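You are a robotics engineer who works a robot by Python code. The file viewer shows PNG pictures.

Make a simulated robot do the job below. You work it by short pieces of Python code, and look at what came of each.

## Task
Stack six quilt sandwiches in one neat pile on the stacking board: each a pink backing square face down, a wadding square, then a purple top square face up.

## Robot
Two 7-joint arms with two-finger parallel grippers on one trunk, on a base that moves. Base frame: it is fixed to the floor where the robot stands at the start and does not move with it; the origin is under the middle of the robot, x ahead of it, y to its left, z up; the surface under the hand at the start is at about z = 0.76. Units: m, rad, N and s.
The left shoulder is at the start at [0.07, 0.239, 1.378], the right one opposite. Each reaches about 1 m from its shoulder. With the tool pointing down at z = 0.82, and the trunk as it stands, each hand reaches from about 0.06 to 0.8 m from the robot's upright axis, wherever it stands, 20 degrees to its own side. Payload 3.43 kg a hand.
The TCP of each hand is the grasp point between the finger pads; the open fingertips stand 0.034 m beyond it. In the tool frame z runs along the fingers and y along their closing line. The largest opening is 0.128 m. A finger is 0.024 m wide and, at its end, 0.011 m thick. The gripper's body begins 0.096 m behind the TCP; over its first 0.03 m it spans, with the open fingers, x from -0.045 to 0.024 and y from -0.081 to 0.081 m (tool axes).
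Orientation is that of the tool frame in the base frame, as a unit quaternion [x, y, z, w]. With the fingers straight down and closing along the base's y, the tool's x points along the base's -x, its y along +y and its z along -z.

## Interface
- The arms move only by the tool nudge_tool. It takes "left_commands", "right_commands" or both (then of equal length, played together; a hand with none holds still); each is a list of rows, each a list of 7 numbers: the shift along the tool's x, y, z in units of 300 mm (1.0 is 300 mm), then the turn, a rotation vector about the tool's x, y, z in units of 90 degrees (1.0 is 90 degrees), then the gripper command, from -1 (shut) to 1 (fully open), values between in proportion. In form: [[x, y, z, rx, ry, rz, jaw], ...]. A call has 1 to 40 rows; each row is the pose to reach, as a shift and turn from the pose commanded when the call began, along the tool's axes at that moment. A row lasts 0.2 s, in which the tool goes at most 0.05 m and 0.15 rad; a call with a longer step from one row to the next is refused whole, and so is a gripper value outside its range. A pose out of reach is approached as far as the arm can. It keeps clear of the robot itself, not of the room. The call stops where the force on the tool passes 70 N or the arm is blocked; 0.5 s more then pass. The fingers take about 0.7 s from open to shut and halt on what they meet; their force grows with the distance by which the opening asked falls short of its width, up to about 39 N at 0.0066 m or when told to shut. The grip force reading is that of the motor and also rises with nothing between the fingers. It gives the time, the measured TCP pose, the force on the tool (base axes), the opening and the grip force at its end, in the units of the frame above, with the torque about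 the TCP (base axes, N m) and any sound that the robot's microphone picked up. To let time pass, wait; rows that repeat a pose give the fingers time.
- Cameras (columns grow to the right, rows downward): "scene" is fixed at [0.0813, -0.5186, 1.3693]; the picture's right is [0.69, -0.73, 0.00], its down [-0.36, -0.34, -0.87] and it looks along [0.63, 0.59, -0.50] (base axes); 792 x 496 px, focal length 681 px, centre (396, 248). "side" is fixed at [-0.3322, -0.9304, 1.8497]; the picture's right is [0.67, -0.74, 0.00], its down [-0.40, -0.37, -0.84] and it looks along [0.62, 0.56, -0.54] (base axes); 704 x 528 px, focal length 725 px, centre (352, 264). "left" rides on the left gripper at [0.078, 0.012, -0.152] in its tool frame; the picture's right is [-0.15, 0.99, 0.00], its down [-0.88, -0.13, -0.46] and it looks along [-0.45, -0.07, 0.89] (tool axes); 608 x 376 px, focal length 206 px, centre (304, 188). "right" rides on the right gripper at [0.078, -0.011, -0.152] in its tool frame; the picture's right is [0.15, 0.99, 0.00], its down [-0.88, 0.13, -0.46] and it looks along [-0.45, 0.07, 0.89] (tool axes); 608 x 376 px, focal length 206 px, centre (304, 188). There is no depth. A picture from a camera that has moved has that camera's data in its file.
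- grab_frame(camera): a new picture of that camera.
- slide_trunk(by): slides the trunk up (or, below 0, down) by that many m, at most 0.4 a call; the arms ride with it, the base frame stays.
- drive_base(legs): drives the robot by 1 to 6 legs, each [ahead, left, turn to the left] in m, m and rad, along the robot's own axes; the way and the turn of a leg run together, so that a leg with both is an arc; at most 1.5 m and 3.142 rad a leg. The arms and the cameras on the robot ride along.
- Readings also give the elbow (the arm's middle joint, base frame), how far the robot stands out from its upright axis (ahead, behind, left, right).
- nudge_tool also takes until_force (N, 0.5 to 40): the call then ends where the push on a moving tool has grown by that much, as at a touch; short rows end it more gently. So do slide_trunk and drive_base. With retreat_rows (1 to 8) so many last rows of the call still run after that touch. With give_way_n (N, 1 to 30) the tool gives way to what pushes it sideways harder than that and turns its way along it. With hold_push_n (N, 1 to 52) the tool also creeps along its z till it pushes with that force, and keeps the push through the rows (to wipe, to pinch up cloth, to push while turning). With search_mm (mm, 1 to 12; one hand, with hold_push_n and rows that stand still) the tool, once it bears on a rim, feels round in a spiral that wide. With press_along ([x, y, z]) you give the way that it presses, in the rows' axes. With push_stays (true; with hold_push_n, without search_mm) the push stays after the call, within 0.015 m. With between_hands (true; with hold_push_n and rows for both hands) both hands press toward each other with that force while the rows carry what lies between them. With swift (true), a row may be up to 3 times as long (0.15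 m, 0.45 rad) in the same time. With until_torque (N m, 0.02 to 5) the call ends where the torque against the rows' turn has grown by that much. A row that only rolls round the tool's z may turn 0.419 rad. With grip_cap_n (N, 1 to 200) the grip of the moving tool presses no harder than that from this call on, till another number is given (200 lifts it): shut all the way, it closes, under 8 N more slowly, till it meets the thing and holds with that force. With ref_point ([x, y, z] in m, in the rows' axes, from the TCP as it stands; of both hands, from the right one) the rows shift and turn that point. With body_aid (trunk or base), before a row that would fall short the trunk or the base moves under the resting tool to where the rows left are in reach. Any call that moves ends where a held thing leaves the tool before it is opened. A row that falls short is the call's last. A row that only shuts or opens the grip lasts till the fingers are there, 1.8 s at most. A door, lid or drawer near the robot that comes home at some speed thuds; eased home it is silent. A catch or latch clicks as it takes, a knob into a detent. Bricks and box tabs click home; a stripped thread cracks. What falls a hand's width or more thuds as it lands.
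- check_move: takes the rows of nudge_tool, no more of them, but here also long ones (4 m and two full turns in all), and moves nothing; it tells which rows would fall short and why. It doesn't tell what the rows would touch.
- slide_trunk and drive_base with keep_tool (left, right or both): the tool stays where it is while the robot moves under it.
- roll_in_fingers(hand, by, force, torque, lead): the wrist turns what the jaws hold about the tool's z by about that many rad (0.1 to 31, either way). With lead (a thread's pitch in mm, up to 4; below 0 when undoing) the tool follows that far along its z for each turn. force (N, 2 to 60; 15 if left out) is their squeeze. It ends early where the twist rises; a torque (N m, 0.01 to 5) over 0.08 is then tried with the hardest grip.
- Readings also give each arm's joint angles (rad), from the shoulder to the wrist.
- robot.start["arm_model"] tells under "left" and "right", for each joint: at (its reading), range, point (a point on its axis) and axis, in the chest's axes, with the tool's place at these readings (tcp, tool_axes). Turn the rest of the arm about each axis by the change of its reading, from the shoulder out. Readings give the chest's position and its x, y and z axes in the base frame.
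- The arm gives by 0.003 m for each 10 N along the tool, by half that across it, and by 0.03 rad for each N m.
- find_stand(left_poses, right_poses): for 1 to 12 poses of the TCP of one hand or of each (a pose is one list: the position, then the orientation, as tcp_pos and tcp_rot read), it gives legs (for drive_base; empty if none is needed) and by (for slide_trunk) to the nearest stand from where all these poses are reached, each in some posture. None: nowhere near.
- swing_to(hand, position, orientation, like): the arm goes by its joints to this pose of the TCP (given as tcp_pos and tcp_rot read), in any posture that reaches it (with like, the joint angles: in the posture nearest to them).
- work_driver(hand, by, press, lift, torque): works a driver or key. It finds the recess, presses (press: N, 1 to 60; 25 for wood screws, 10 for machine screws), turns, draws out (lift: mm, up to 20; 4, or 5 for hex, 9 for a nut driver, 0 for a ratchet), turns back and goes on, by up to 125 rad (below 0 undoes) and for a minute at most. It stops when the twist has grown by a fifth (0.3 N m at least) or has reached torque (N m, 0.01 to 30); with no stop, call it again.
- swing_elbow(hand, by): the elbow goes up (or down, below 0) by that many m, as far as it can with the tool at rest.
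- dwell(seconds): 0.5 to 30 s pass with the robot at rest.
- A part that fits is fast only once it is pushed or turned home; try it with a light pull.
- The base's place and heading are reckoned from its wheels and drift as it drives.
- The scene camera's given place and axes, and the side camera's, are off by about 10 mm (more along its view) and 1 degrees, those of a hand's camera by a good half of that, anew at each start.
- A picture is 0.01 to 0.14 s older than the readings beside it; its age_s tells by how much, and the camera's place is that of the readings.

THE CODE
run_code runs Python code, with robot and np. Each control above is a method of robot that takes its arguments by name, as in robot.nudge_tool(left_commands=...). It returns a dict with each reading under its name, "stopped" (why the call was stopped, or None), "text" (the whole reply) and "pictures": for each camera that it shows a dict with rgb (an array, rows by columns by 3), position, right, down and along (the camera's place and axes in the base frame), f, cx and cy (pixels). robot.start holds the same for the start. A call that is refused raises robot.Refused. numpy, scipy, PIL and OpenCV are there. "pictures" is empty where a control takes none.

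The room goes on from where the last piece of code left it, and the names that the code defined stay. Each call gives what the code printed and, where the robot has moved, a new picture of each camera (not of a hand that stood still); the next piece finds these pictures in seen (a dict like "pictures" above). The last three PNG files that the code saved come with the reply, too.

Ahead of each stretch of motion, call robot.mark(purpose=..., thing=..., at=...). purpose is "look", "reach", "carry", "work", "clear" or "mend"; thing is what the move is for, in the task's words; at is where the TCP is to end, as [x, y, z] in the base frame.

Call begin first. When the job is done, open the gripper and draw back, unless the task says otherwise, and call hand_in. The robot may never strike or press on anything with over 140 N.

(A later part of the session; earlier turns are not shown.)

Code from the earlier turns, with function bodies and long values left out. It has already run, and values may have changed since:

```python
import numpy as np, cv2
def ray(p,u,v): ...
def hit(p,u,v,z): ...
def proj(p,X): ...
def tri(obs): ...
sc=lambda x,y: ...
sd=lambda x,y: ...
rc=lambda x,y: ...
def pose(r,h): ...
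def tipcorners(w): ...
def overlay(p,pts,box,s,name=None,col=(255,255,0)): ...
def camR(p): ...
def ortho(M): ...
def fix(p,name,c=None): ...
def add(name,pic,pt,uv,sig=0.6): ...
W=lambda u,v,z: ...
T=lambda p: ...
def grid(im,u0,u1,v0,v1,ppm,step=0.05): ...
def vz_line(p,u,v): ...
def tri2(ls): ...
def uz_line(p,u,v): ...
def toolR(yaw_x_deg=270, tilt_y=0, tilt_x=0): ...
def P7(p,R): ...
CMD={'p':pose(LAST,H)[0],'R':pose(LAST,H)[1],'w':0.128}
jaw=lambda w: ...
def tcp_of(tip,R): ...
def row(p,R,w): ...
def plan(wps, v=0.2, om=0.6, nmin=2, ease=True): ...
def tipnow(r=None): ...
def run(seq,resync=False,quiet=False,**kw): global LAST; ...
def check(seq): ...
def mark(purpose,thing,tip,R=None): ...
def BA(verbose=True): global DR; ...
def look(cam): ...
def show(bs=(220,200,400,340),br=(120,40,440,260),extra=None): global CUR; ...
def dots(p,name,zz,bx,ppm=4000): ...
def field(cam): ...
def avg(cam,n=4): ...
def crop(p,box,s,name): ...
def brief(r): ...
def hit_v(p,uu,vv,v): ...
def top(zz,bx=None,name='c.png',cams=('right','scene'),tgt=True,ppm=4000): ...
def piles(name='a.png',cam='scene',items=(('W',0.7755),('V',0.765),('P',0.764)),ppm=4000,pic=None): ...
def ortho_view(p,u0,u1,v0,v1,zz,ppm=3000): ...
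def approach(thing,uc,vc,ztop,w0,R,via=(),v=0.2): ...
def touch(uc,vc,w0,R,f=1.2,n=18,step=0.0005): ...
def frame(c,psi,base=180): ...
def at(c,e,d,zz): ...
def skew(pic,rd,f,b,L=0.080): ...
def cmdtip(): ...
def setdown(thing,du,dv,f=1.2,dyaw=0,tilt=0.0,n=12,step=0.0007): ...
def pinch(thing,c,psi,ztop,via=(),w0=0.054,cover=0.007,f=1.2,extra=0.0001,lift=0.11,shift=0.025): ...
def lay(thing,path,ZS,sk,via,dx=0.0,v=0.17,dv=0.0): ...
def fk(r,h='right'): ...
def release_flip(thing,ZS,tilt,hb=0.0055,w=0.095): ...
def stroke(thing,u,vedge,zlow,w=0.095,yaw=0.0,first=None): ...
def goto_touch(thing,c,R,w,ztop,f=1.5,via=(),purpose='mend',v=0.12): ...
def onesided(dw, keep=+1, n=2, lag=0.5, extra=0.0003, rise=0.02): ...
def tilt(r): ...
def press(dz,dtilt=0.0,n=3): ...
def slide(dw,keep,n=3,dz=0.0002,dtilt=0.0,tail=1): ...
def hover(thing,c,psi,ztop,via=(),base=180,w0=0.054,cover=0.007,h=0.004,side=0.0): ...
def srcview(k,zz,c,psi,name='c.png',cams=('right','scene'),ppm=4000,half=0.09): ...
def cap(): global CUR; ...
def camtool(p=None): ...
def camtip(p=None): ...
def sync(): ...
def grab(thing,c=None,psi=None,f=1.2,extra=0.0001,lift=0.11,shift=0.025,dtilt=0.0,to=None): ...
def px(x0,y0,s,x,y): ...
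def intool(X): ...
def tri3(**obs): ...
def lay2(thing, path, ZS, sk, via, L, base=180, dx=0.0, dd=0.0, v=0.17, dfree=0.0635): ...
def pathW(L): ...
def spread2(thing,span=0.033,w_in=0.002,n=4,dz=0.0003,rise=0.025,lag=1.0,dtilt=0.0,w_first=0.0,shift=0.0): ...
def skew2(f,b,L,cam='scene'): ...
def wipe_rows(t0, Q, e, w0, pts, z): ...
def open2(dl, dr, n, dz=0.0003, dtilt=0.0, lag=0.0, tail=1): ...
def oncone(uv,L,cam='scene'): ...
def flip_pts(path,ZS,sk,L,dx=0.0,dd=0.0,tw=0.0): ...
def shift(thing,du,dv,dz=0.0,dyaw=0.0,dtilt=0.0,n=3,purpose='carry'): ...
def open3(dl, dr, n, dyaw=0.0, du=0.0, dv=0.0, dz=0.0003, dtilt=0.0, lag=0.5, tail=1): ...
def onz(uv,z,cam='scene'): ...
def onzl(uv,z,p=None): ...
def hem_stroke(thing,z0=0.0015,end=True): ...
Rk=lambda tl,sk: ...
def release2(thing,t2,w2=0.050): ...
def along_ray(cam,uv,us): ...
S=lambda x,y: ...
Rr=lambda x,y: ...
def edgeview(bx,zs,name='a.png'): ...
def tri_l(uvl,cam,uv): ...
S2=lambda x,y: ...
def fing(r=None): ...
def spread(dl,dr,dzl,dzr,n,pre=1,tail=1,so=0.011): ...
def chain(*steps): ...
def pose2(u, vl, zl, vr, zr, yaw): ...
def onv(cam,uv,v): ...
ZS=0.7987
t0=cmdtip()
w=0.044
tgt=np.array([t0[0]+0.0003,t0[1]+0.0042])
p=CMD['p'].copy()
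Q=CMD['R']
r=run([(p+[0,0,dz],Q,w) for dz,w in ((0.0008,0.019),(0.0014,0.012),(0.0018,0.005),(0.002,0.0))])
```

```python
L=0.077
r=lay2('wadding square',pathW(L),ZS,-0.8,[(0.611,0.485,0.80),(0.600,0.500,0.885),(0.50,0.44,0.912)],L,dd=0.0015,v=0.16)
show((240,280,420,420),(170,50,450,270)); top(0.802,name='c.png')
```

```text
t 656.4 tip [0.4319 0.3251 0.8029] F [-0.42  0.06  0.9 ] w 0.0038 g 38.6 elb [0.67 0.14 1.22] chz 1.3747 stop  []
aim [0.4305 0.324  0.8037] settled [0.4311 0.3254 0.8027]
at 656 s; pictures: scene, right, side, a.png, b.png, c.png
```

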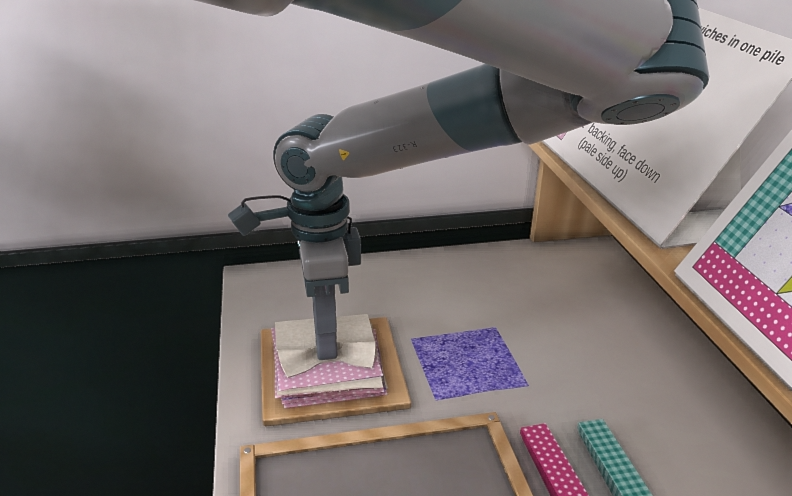

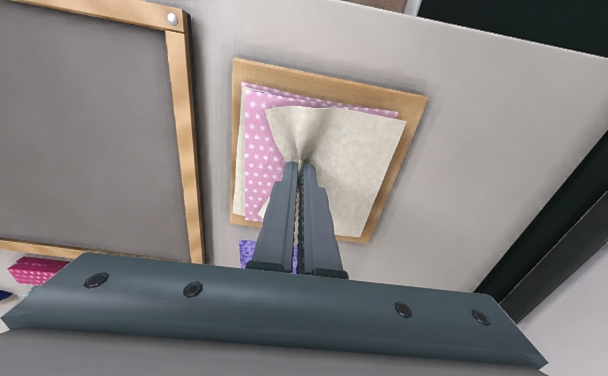

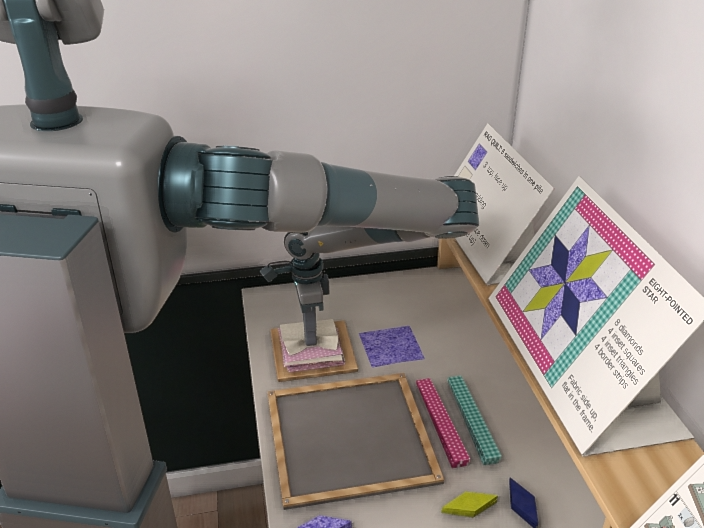

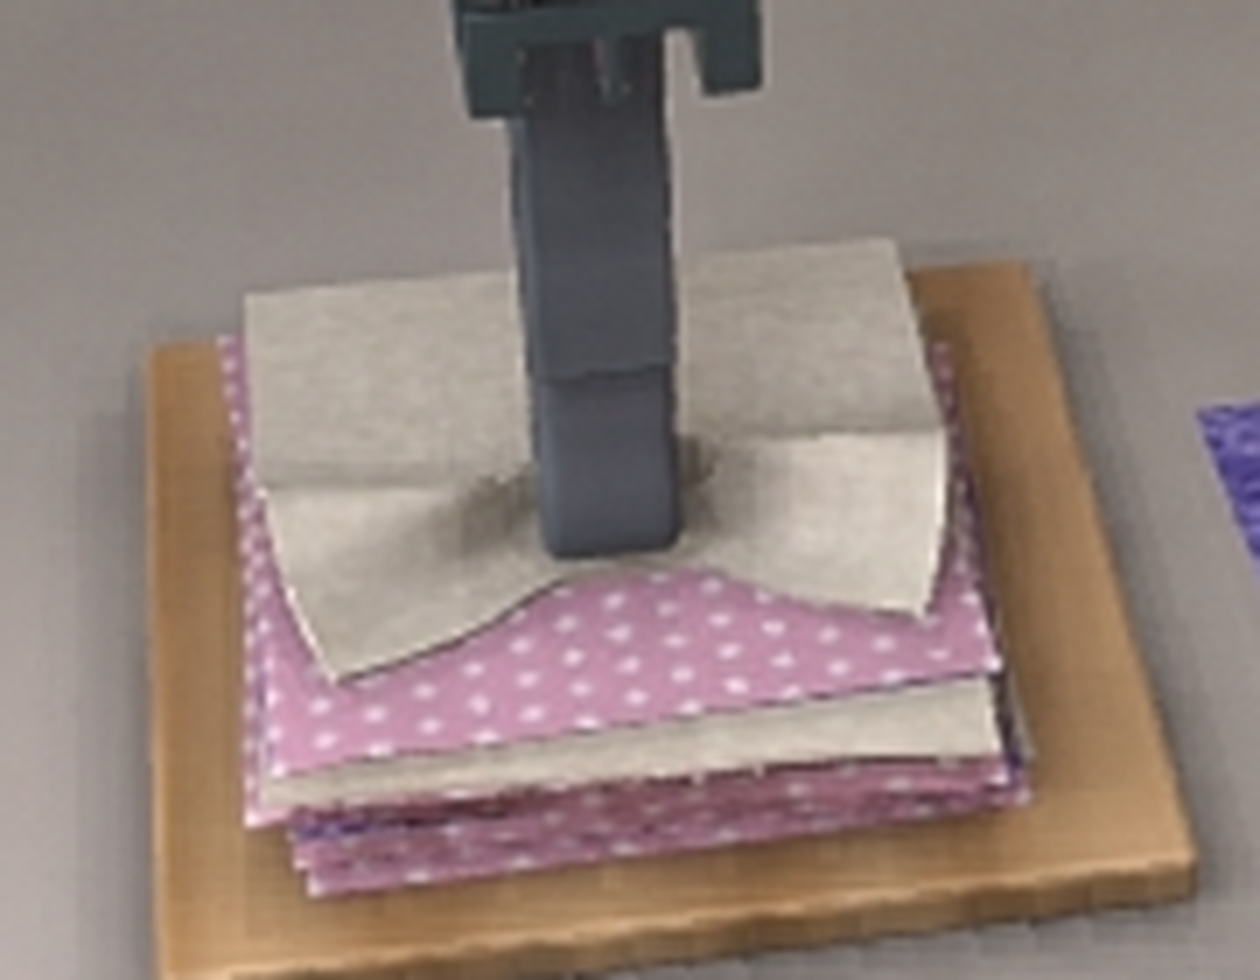

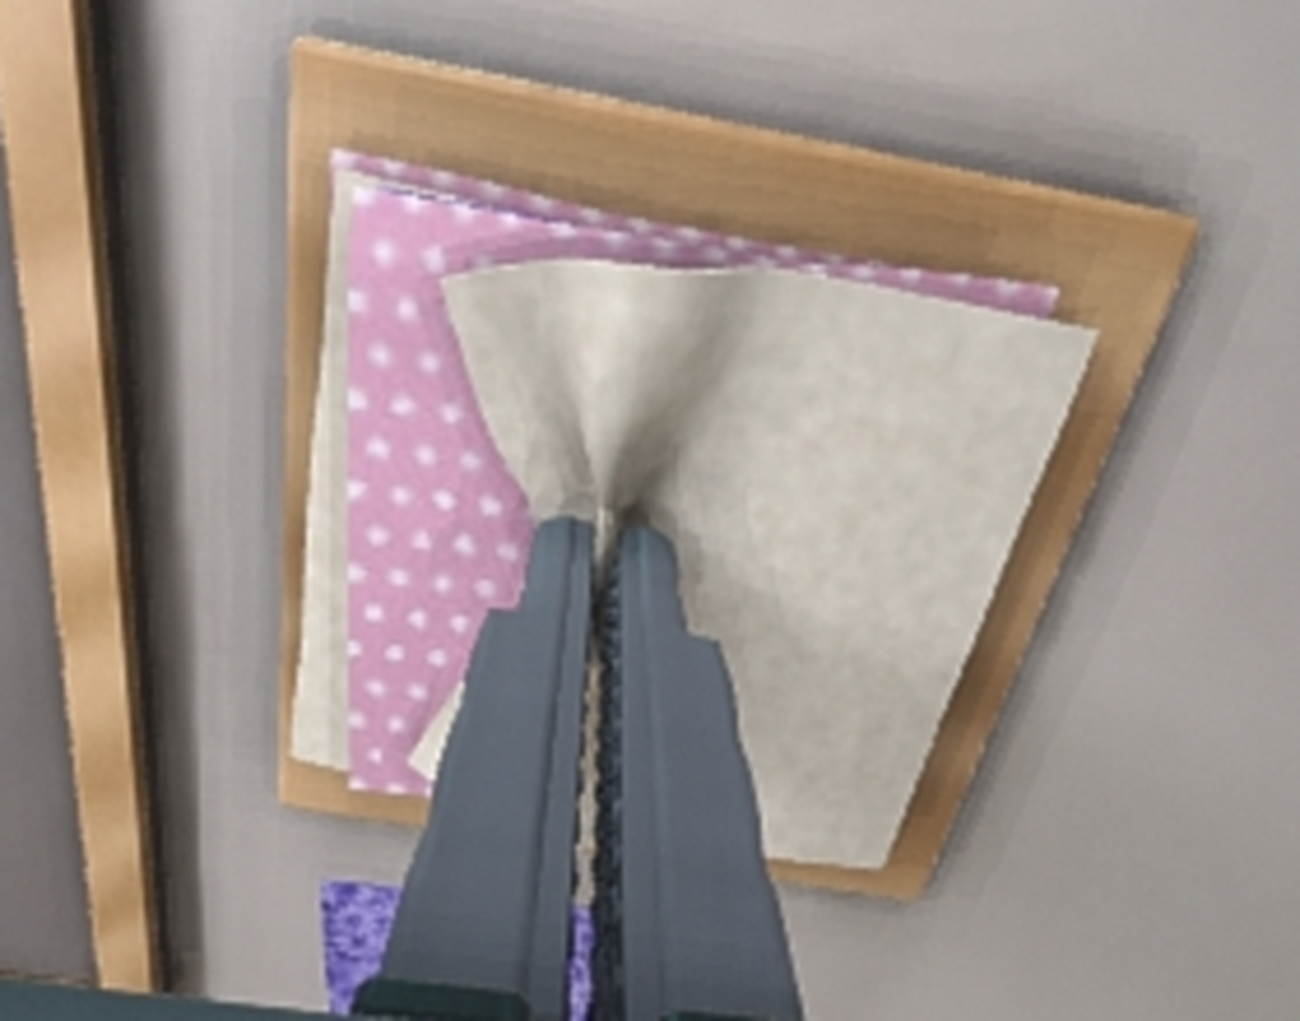

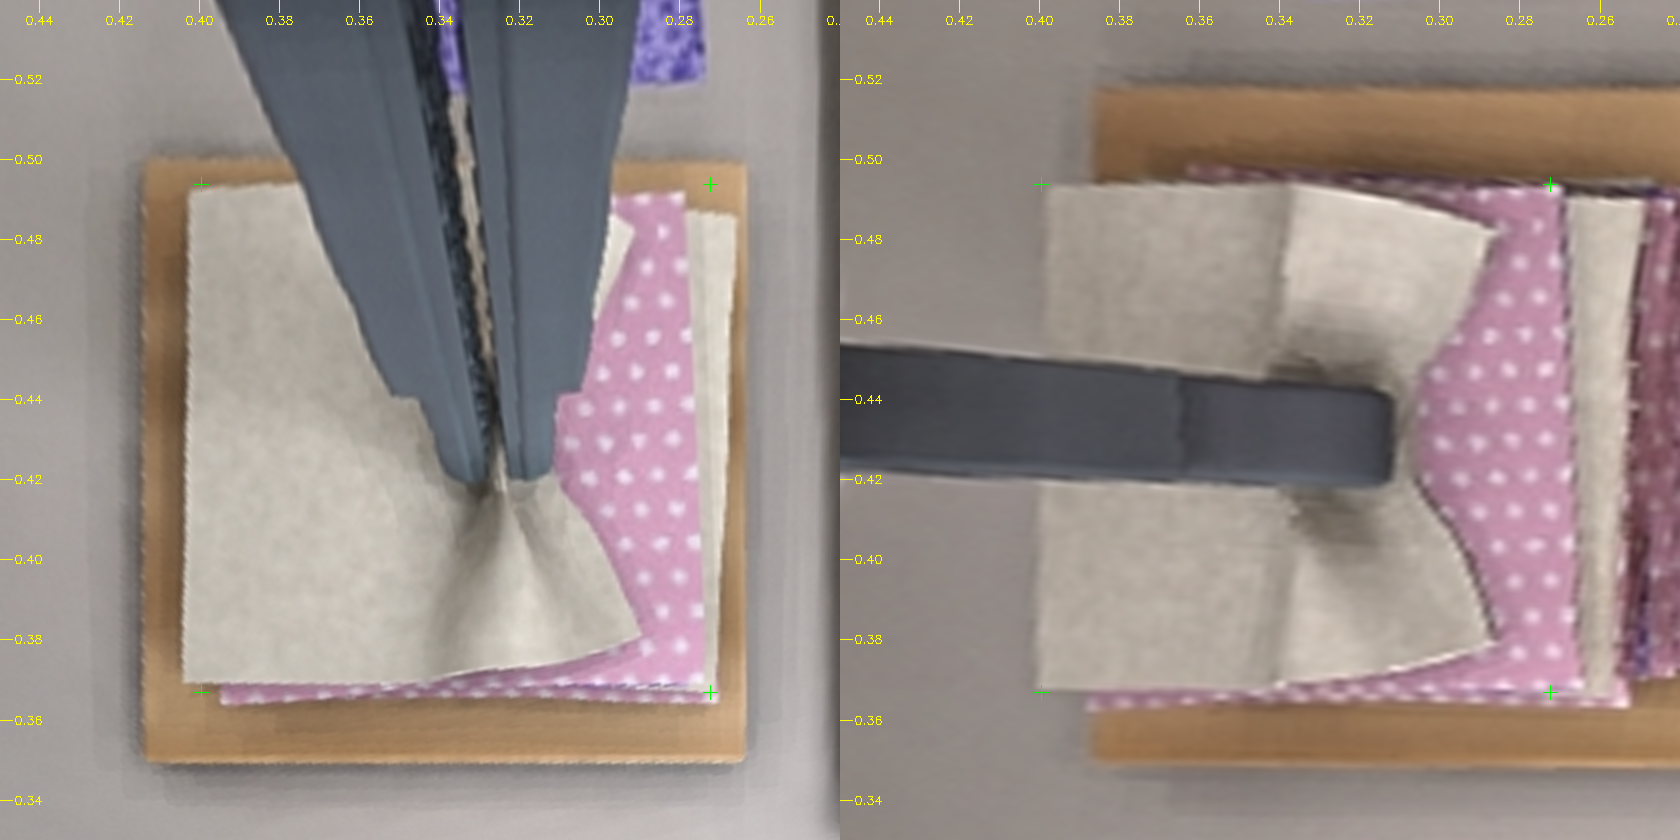

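```python
r=setdown('wadding square',-0.0005,-0.002,f=2.0,tilt=-0.7,n=9); fing(); print(cmdtip())
if camtip()[2]<0.8025:
    CMD['w']=0.003
    mark('work','wadding square',cmdtip()+[0,-0.009,0],CMD['R'])
    r=run(open2(0.001,0.019,7,dz=0.0004,tail=1)); fing()
show((240,280,420,420),(170,50,450,270)); top(0.802,name='c.png')
```

```text
t 659.4 tip [0.4286 0.322  0.797 ] F [-0.04  0.22  1.7 ] w 0.0038 g 38.7 elb [0.67 0.14 1.22] chz 1.3728 stop stopped in row 8 (right hand): the force on the tool changed by as muc []
+y [0.4303 0.3278 0.7983] -y [0.4305 0.313  0.7984] tilt (np.float64(0.4), np.float64(0.25)) F [ 0.03  0.21 -1.7 ] M [-0.032  0.023 -0.03 ]
[0.42858522 0.32202192 0.79700116]
t 661.2 tip [0.4292 0.3138 0.7981] F [-0.74  1.82  2.4 ] w 0.0226 g 0.0 elb [0.67 0.13 1.22] chz 1.3728 stop  []
+y [0.429  0.3304 0.7973] -y [0.4295 0.2968 0.7975] tilt (np.float64(0.33), np.float64(0.11)) F [ 0.71  1.82 -2.41] M [-0.082 -0.027  0.02 ]
at 661 s; pictures: scene, right, side, a.png, b.png, c.png
```

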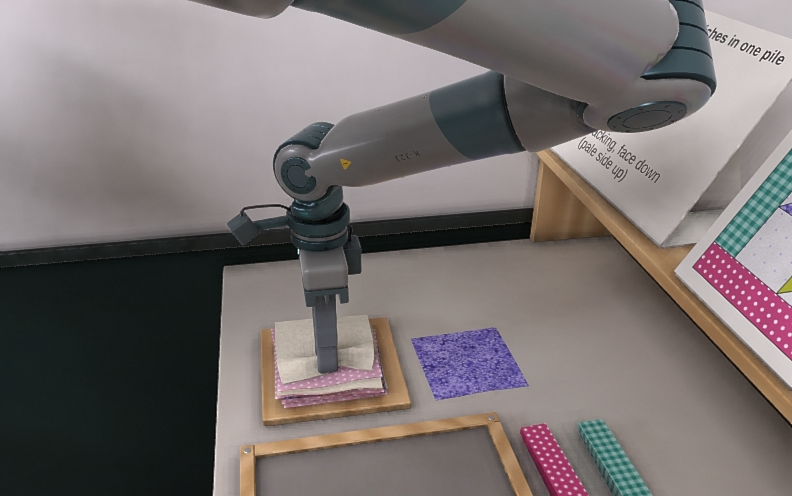

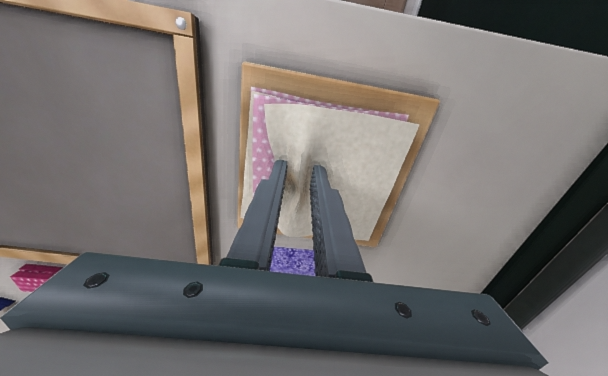

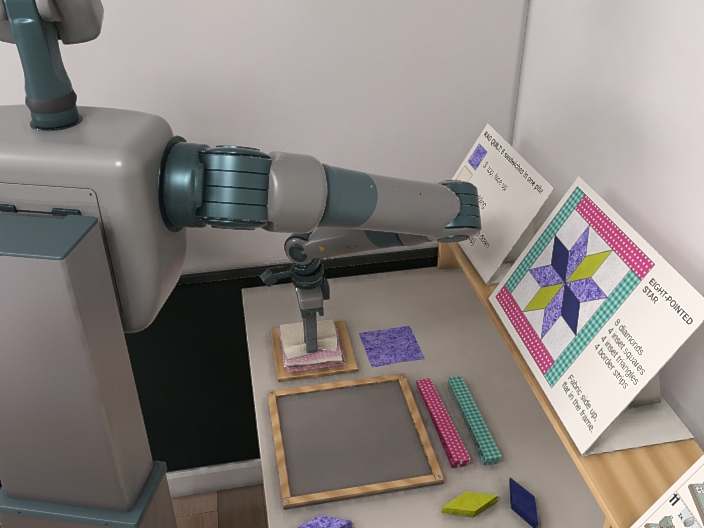

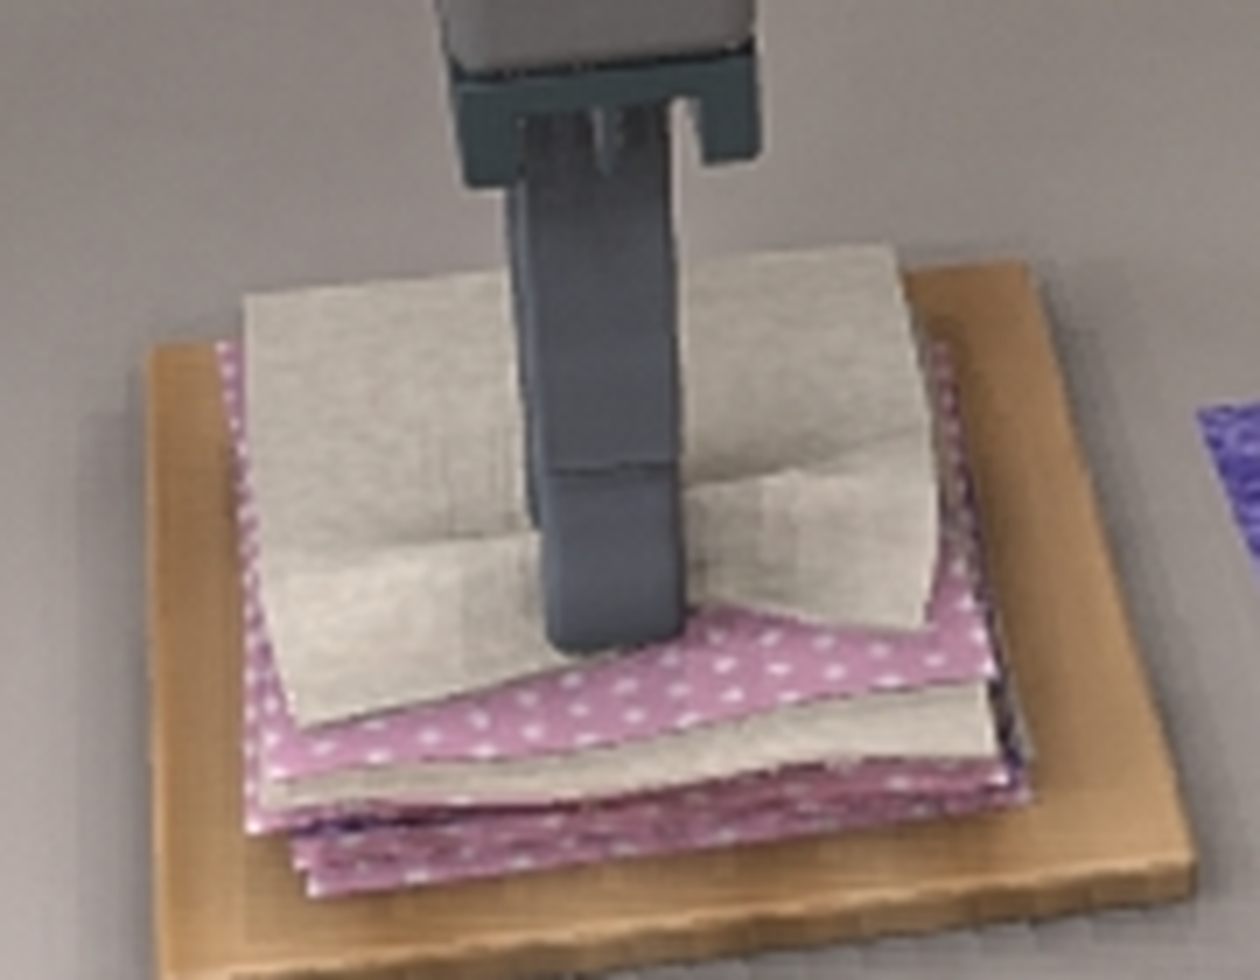

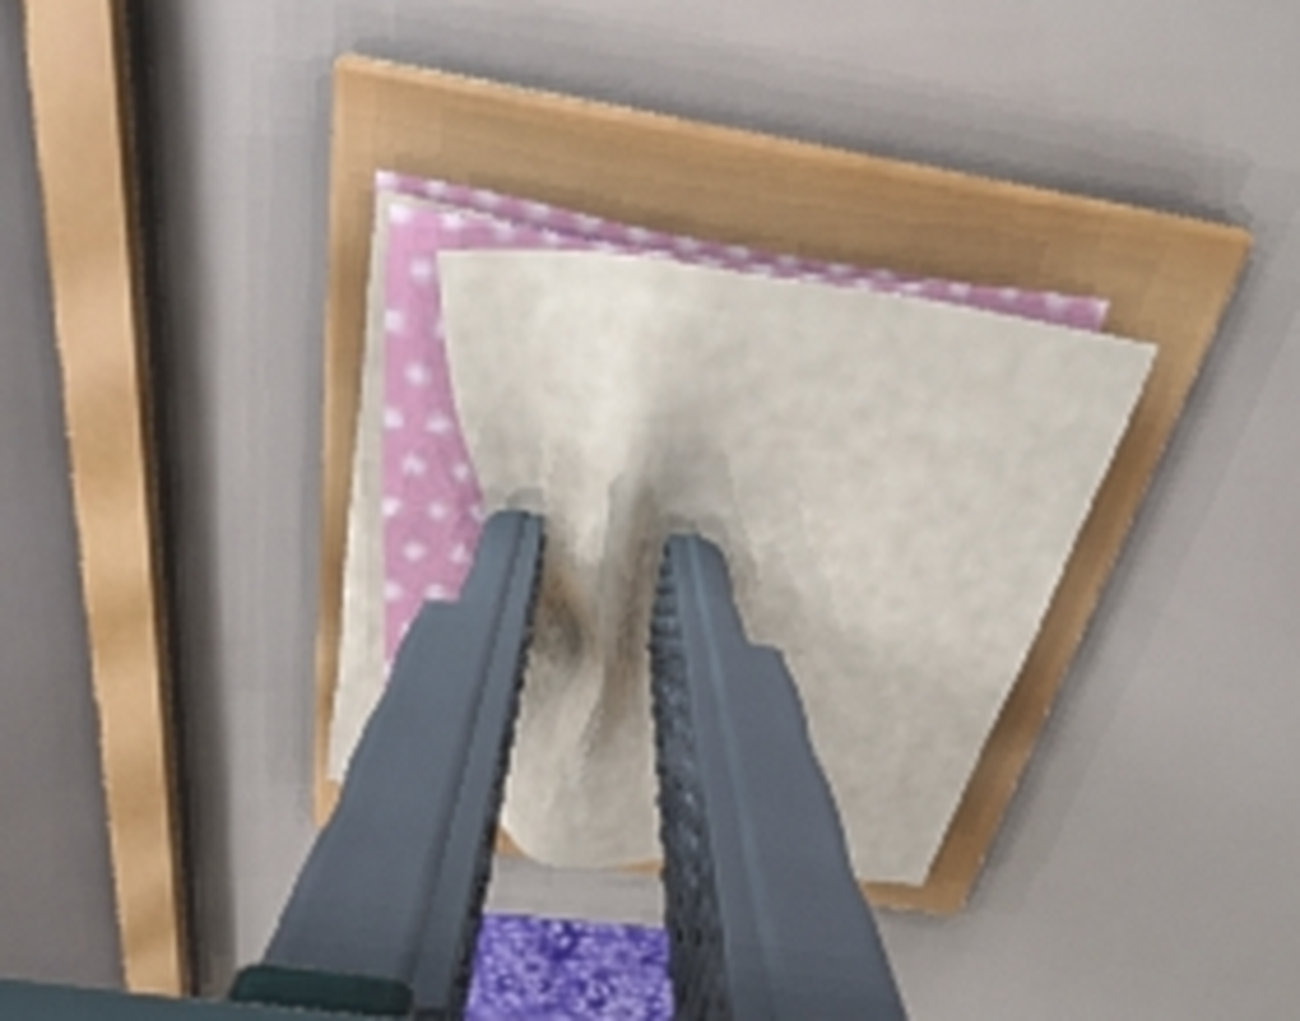

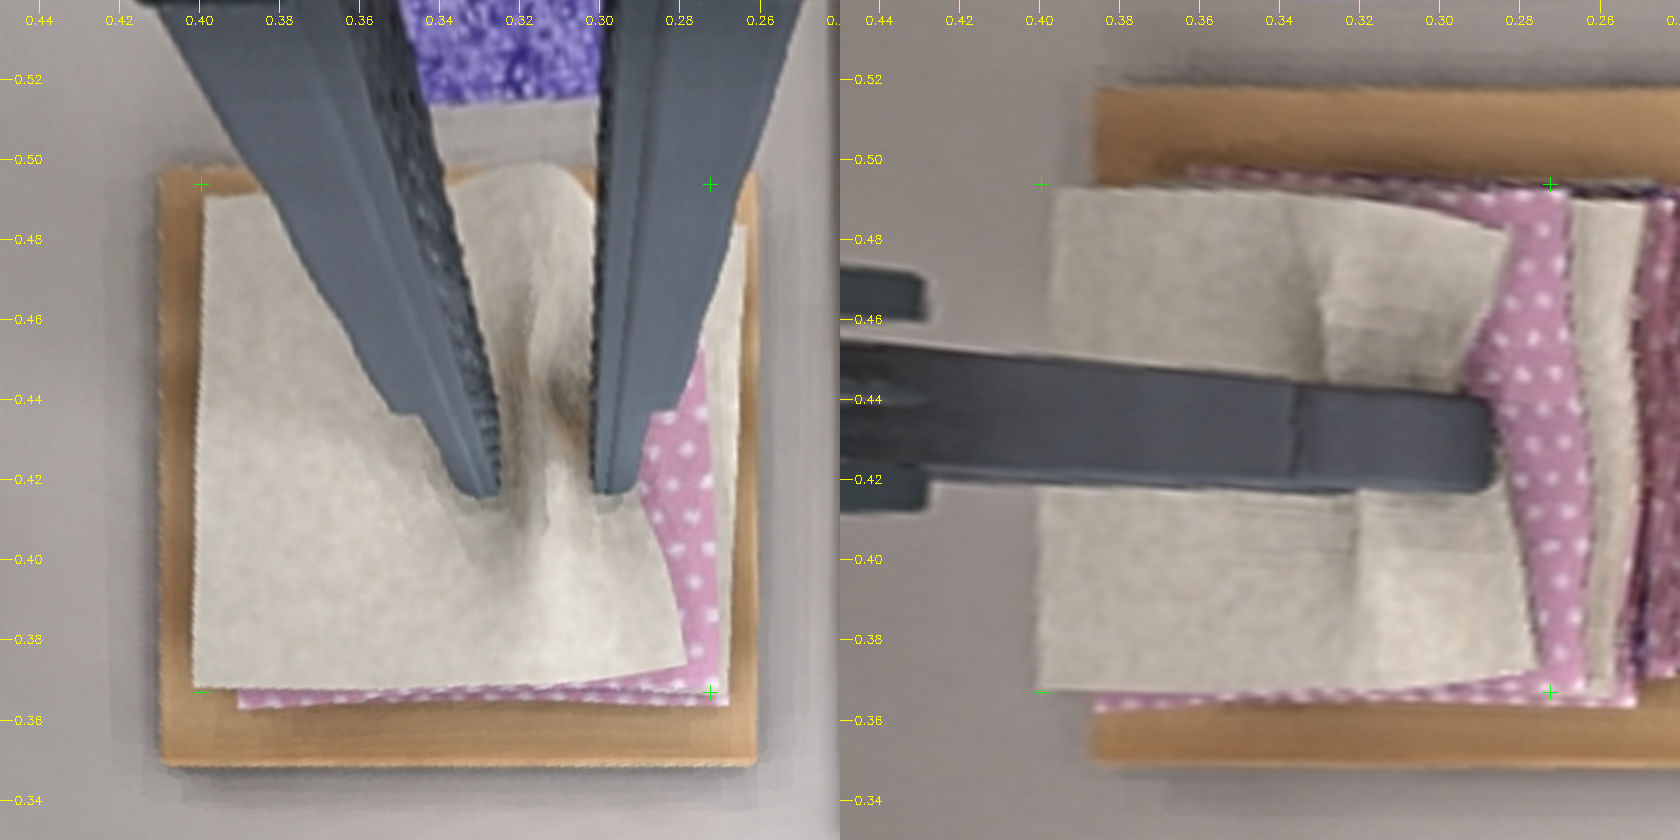

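```python
mark('work','wadding square',cmdtip()+[0,-0.007,0.0015],CMD['R'])
r=run(spread(0.0,0.014,0.0012,0.0024,6,pre=1,tail=1)); fing()
show((240,280,420,420),(170,50,450,270)); top(0.802,name='c.png')
```

```text
t 662.9 tip [0.4312 0.3084 0.7987] F [0.2 1.9 1.4] w 0.0373 g 0.0 elb [0.67 0.13 1.22] chz 1.3728 stop  []
+y [0.4298 0.3316 0.7985] -y [0.4305 0.2833 0.7997] tilt (np.float64(1.45), np.float64(-0.01)) F [-0.23  1.86 -1.45] M [-0.104 -0.023  0.021]
at 663 s; pictures: scene, right, side, a.png, b.png, c.png
```

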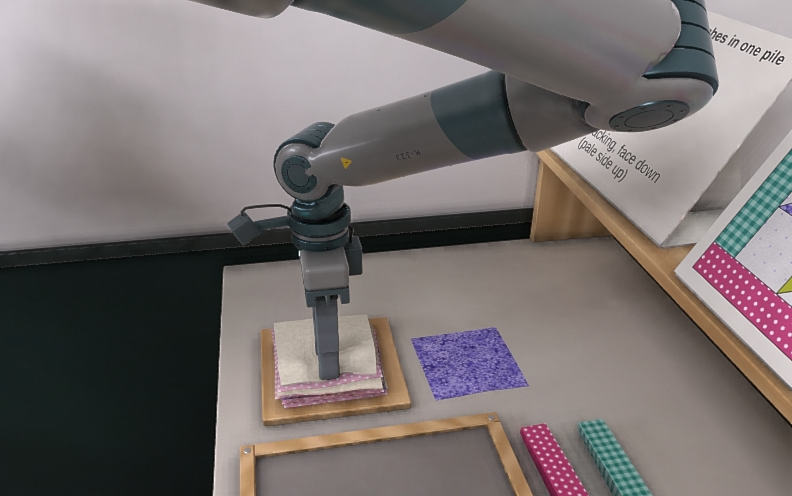

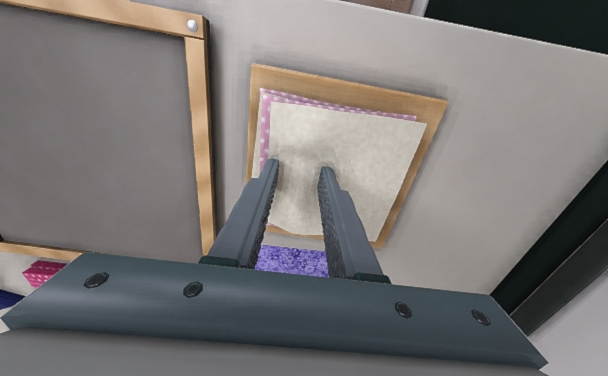

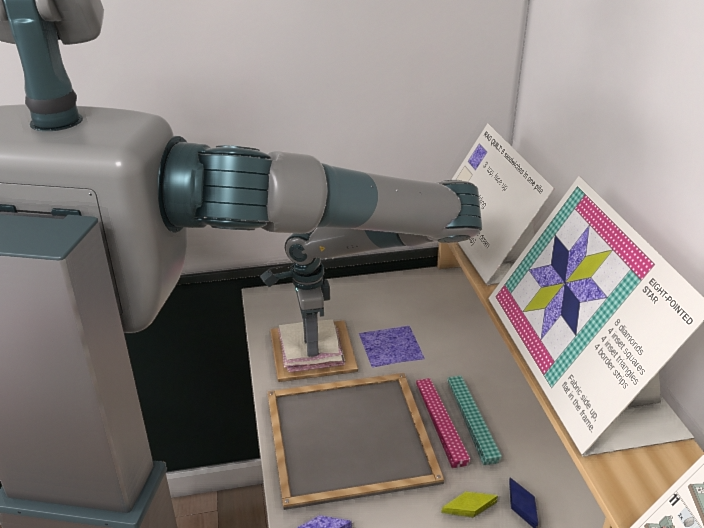

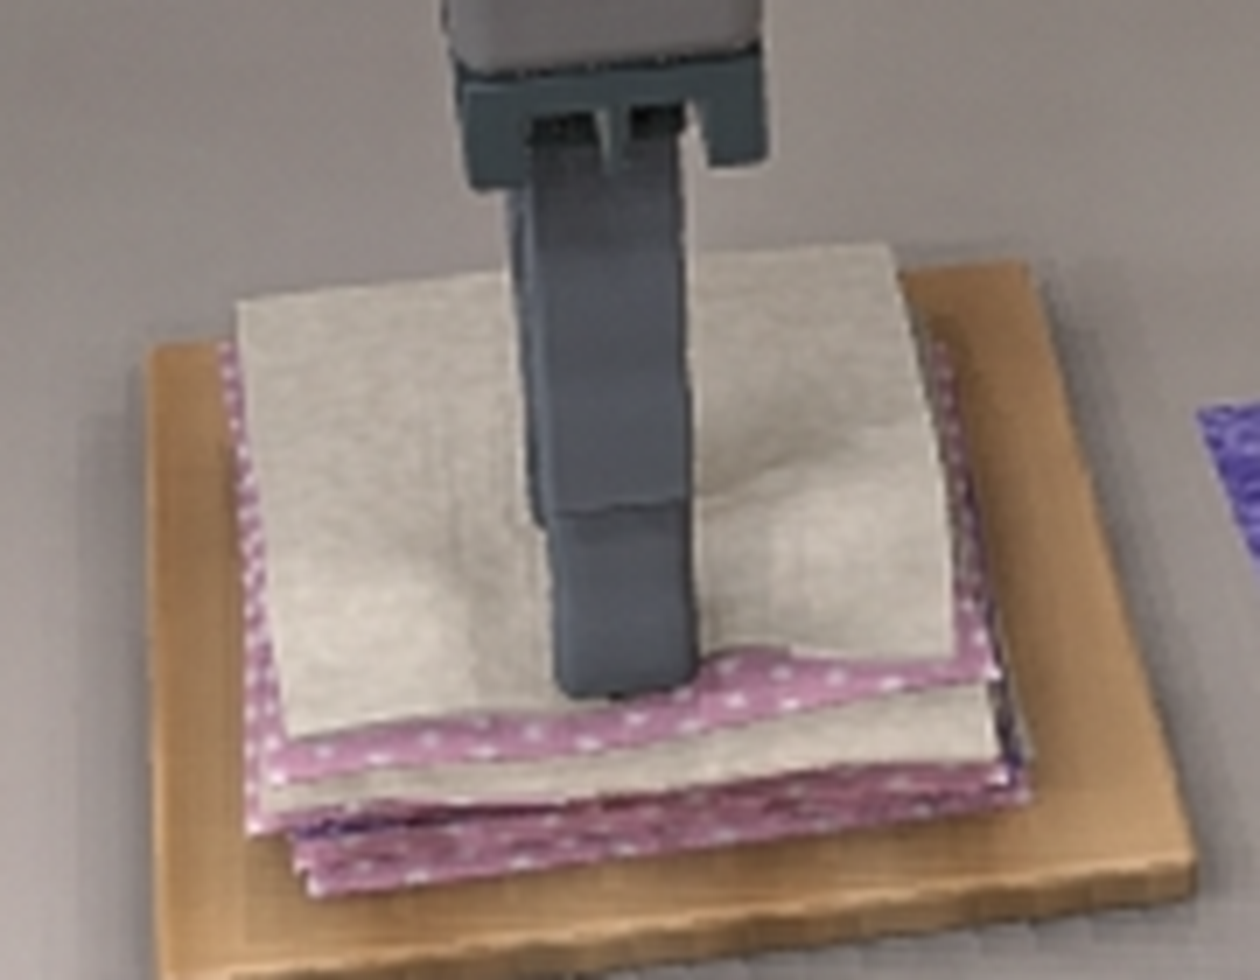

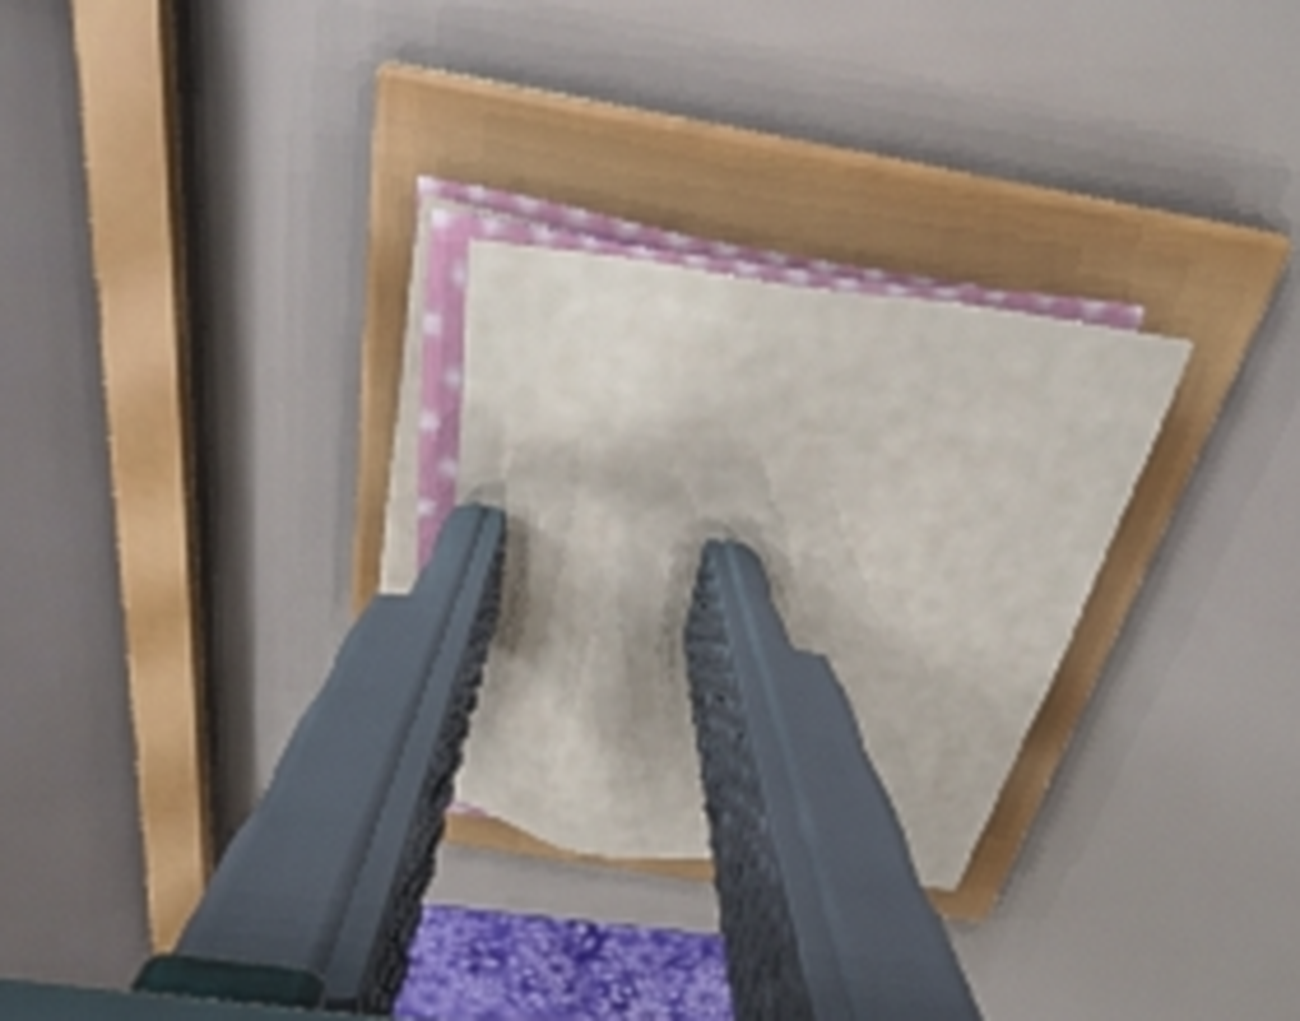

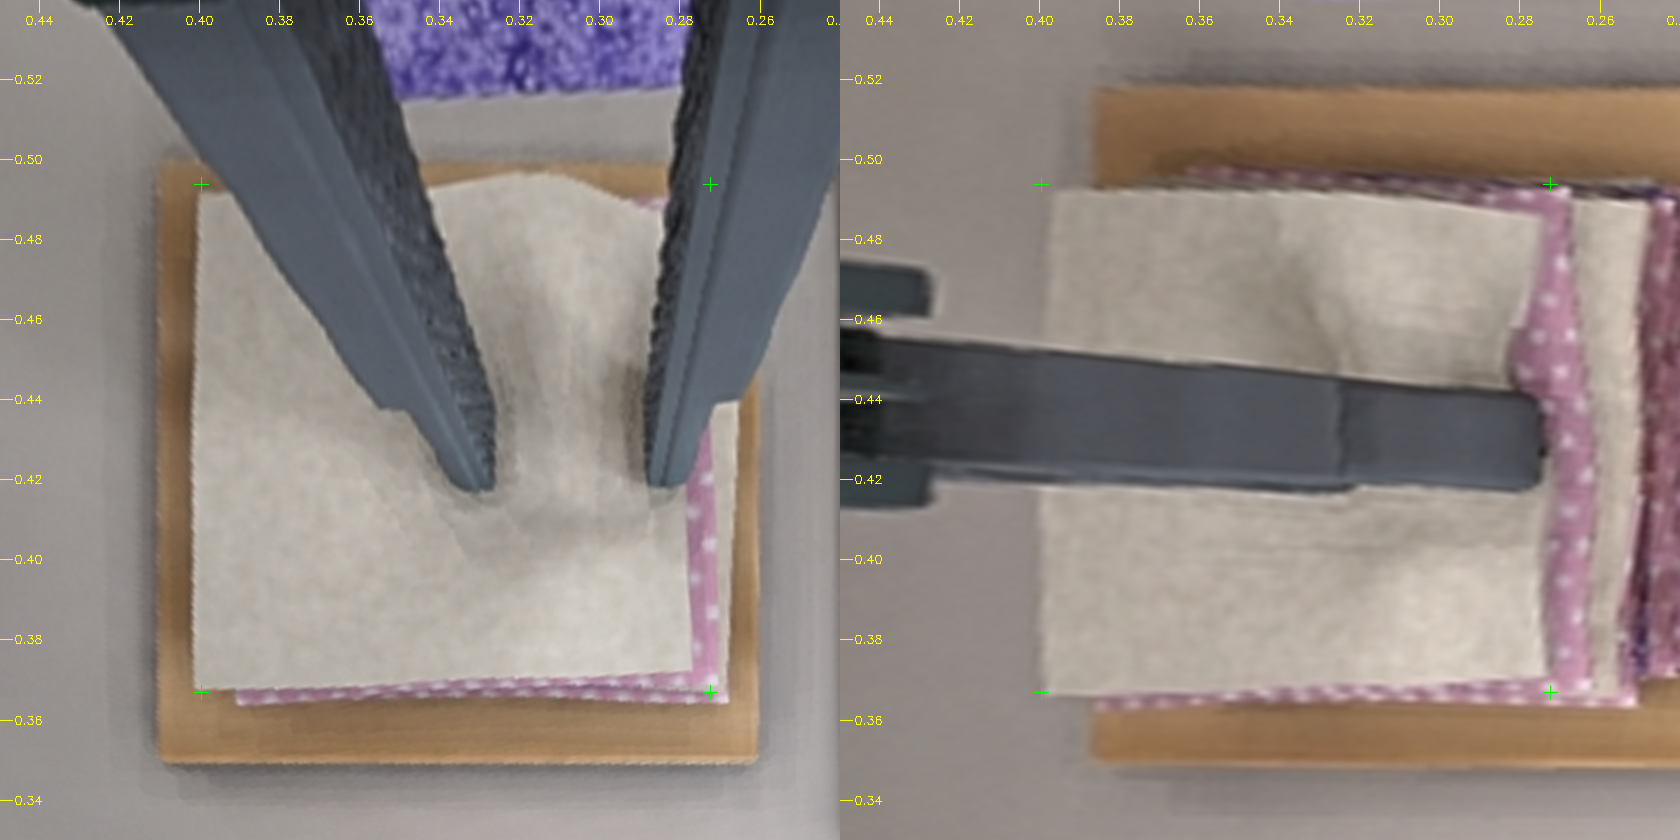

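```python
mark('work','wadding square',cmdtip()+[0,-0.002,0],CMD['R'])
seq=spread(0.0,0.004,0.0002,0.0003,2,pre=0,tail=0); p,Q,w=seq[-1]
run(seq+[(p,Q,w)],quiet=True)
t0=cmdtip(); Q1=toolR(180)
mark('clear','wadding square',t0+[0.02,0.01,0.035],Q1)
pts=[(t0+[0,0,0.004],Q,w),(t0+[0,0,0.013],Q,w),(t0+[0.008,0.004,0.026],Q1,w),(t0+[0.02,0.01,0.035],Q1,0.044)]
r=run([(tcp_of(np.array(t),R),R,ww) for t,R,ww in pts])
show((240,280,420,420),(170,30,450,250)); CUR['left']=avg('left'); crop(CUR['left'],(0,120,90,240),9,'c.png')
```

```text
t 665.6 tip [0.4493 0.3164 0.8338] F [-0.02 -0.14 -0.2 ] w 0.0436 g 0.1 elb [0.69 0.11 1.25] chz 1.3728 stop  []
at 666 s; pictures: scene, right, side, a.png, b.png, c.png
```

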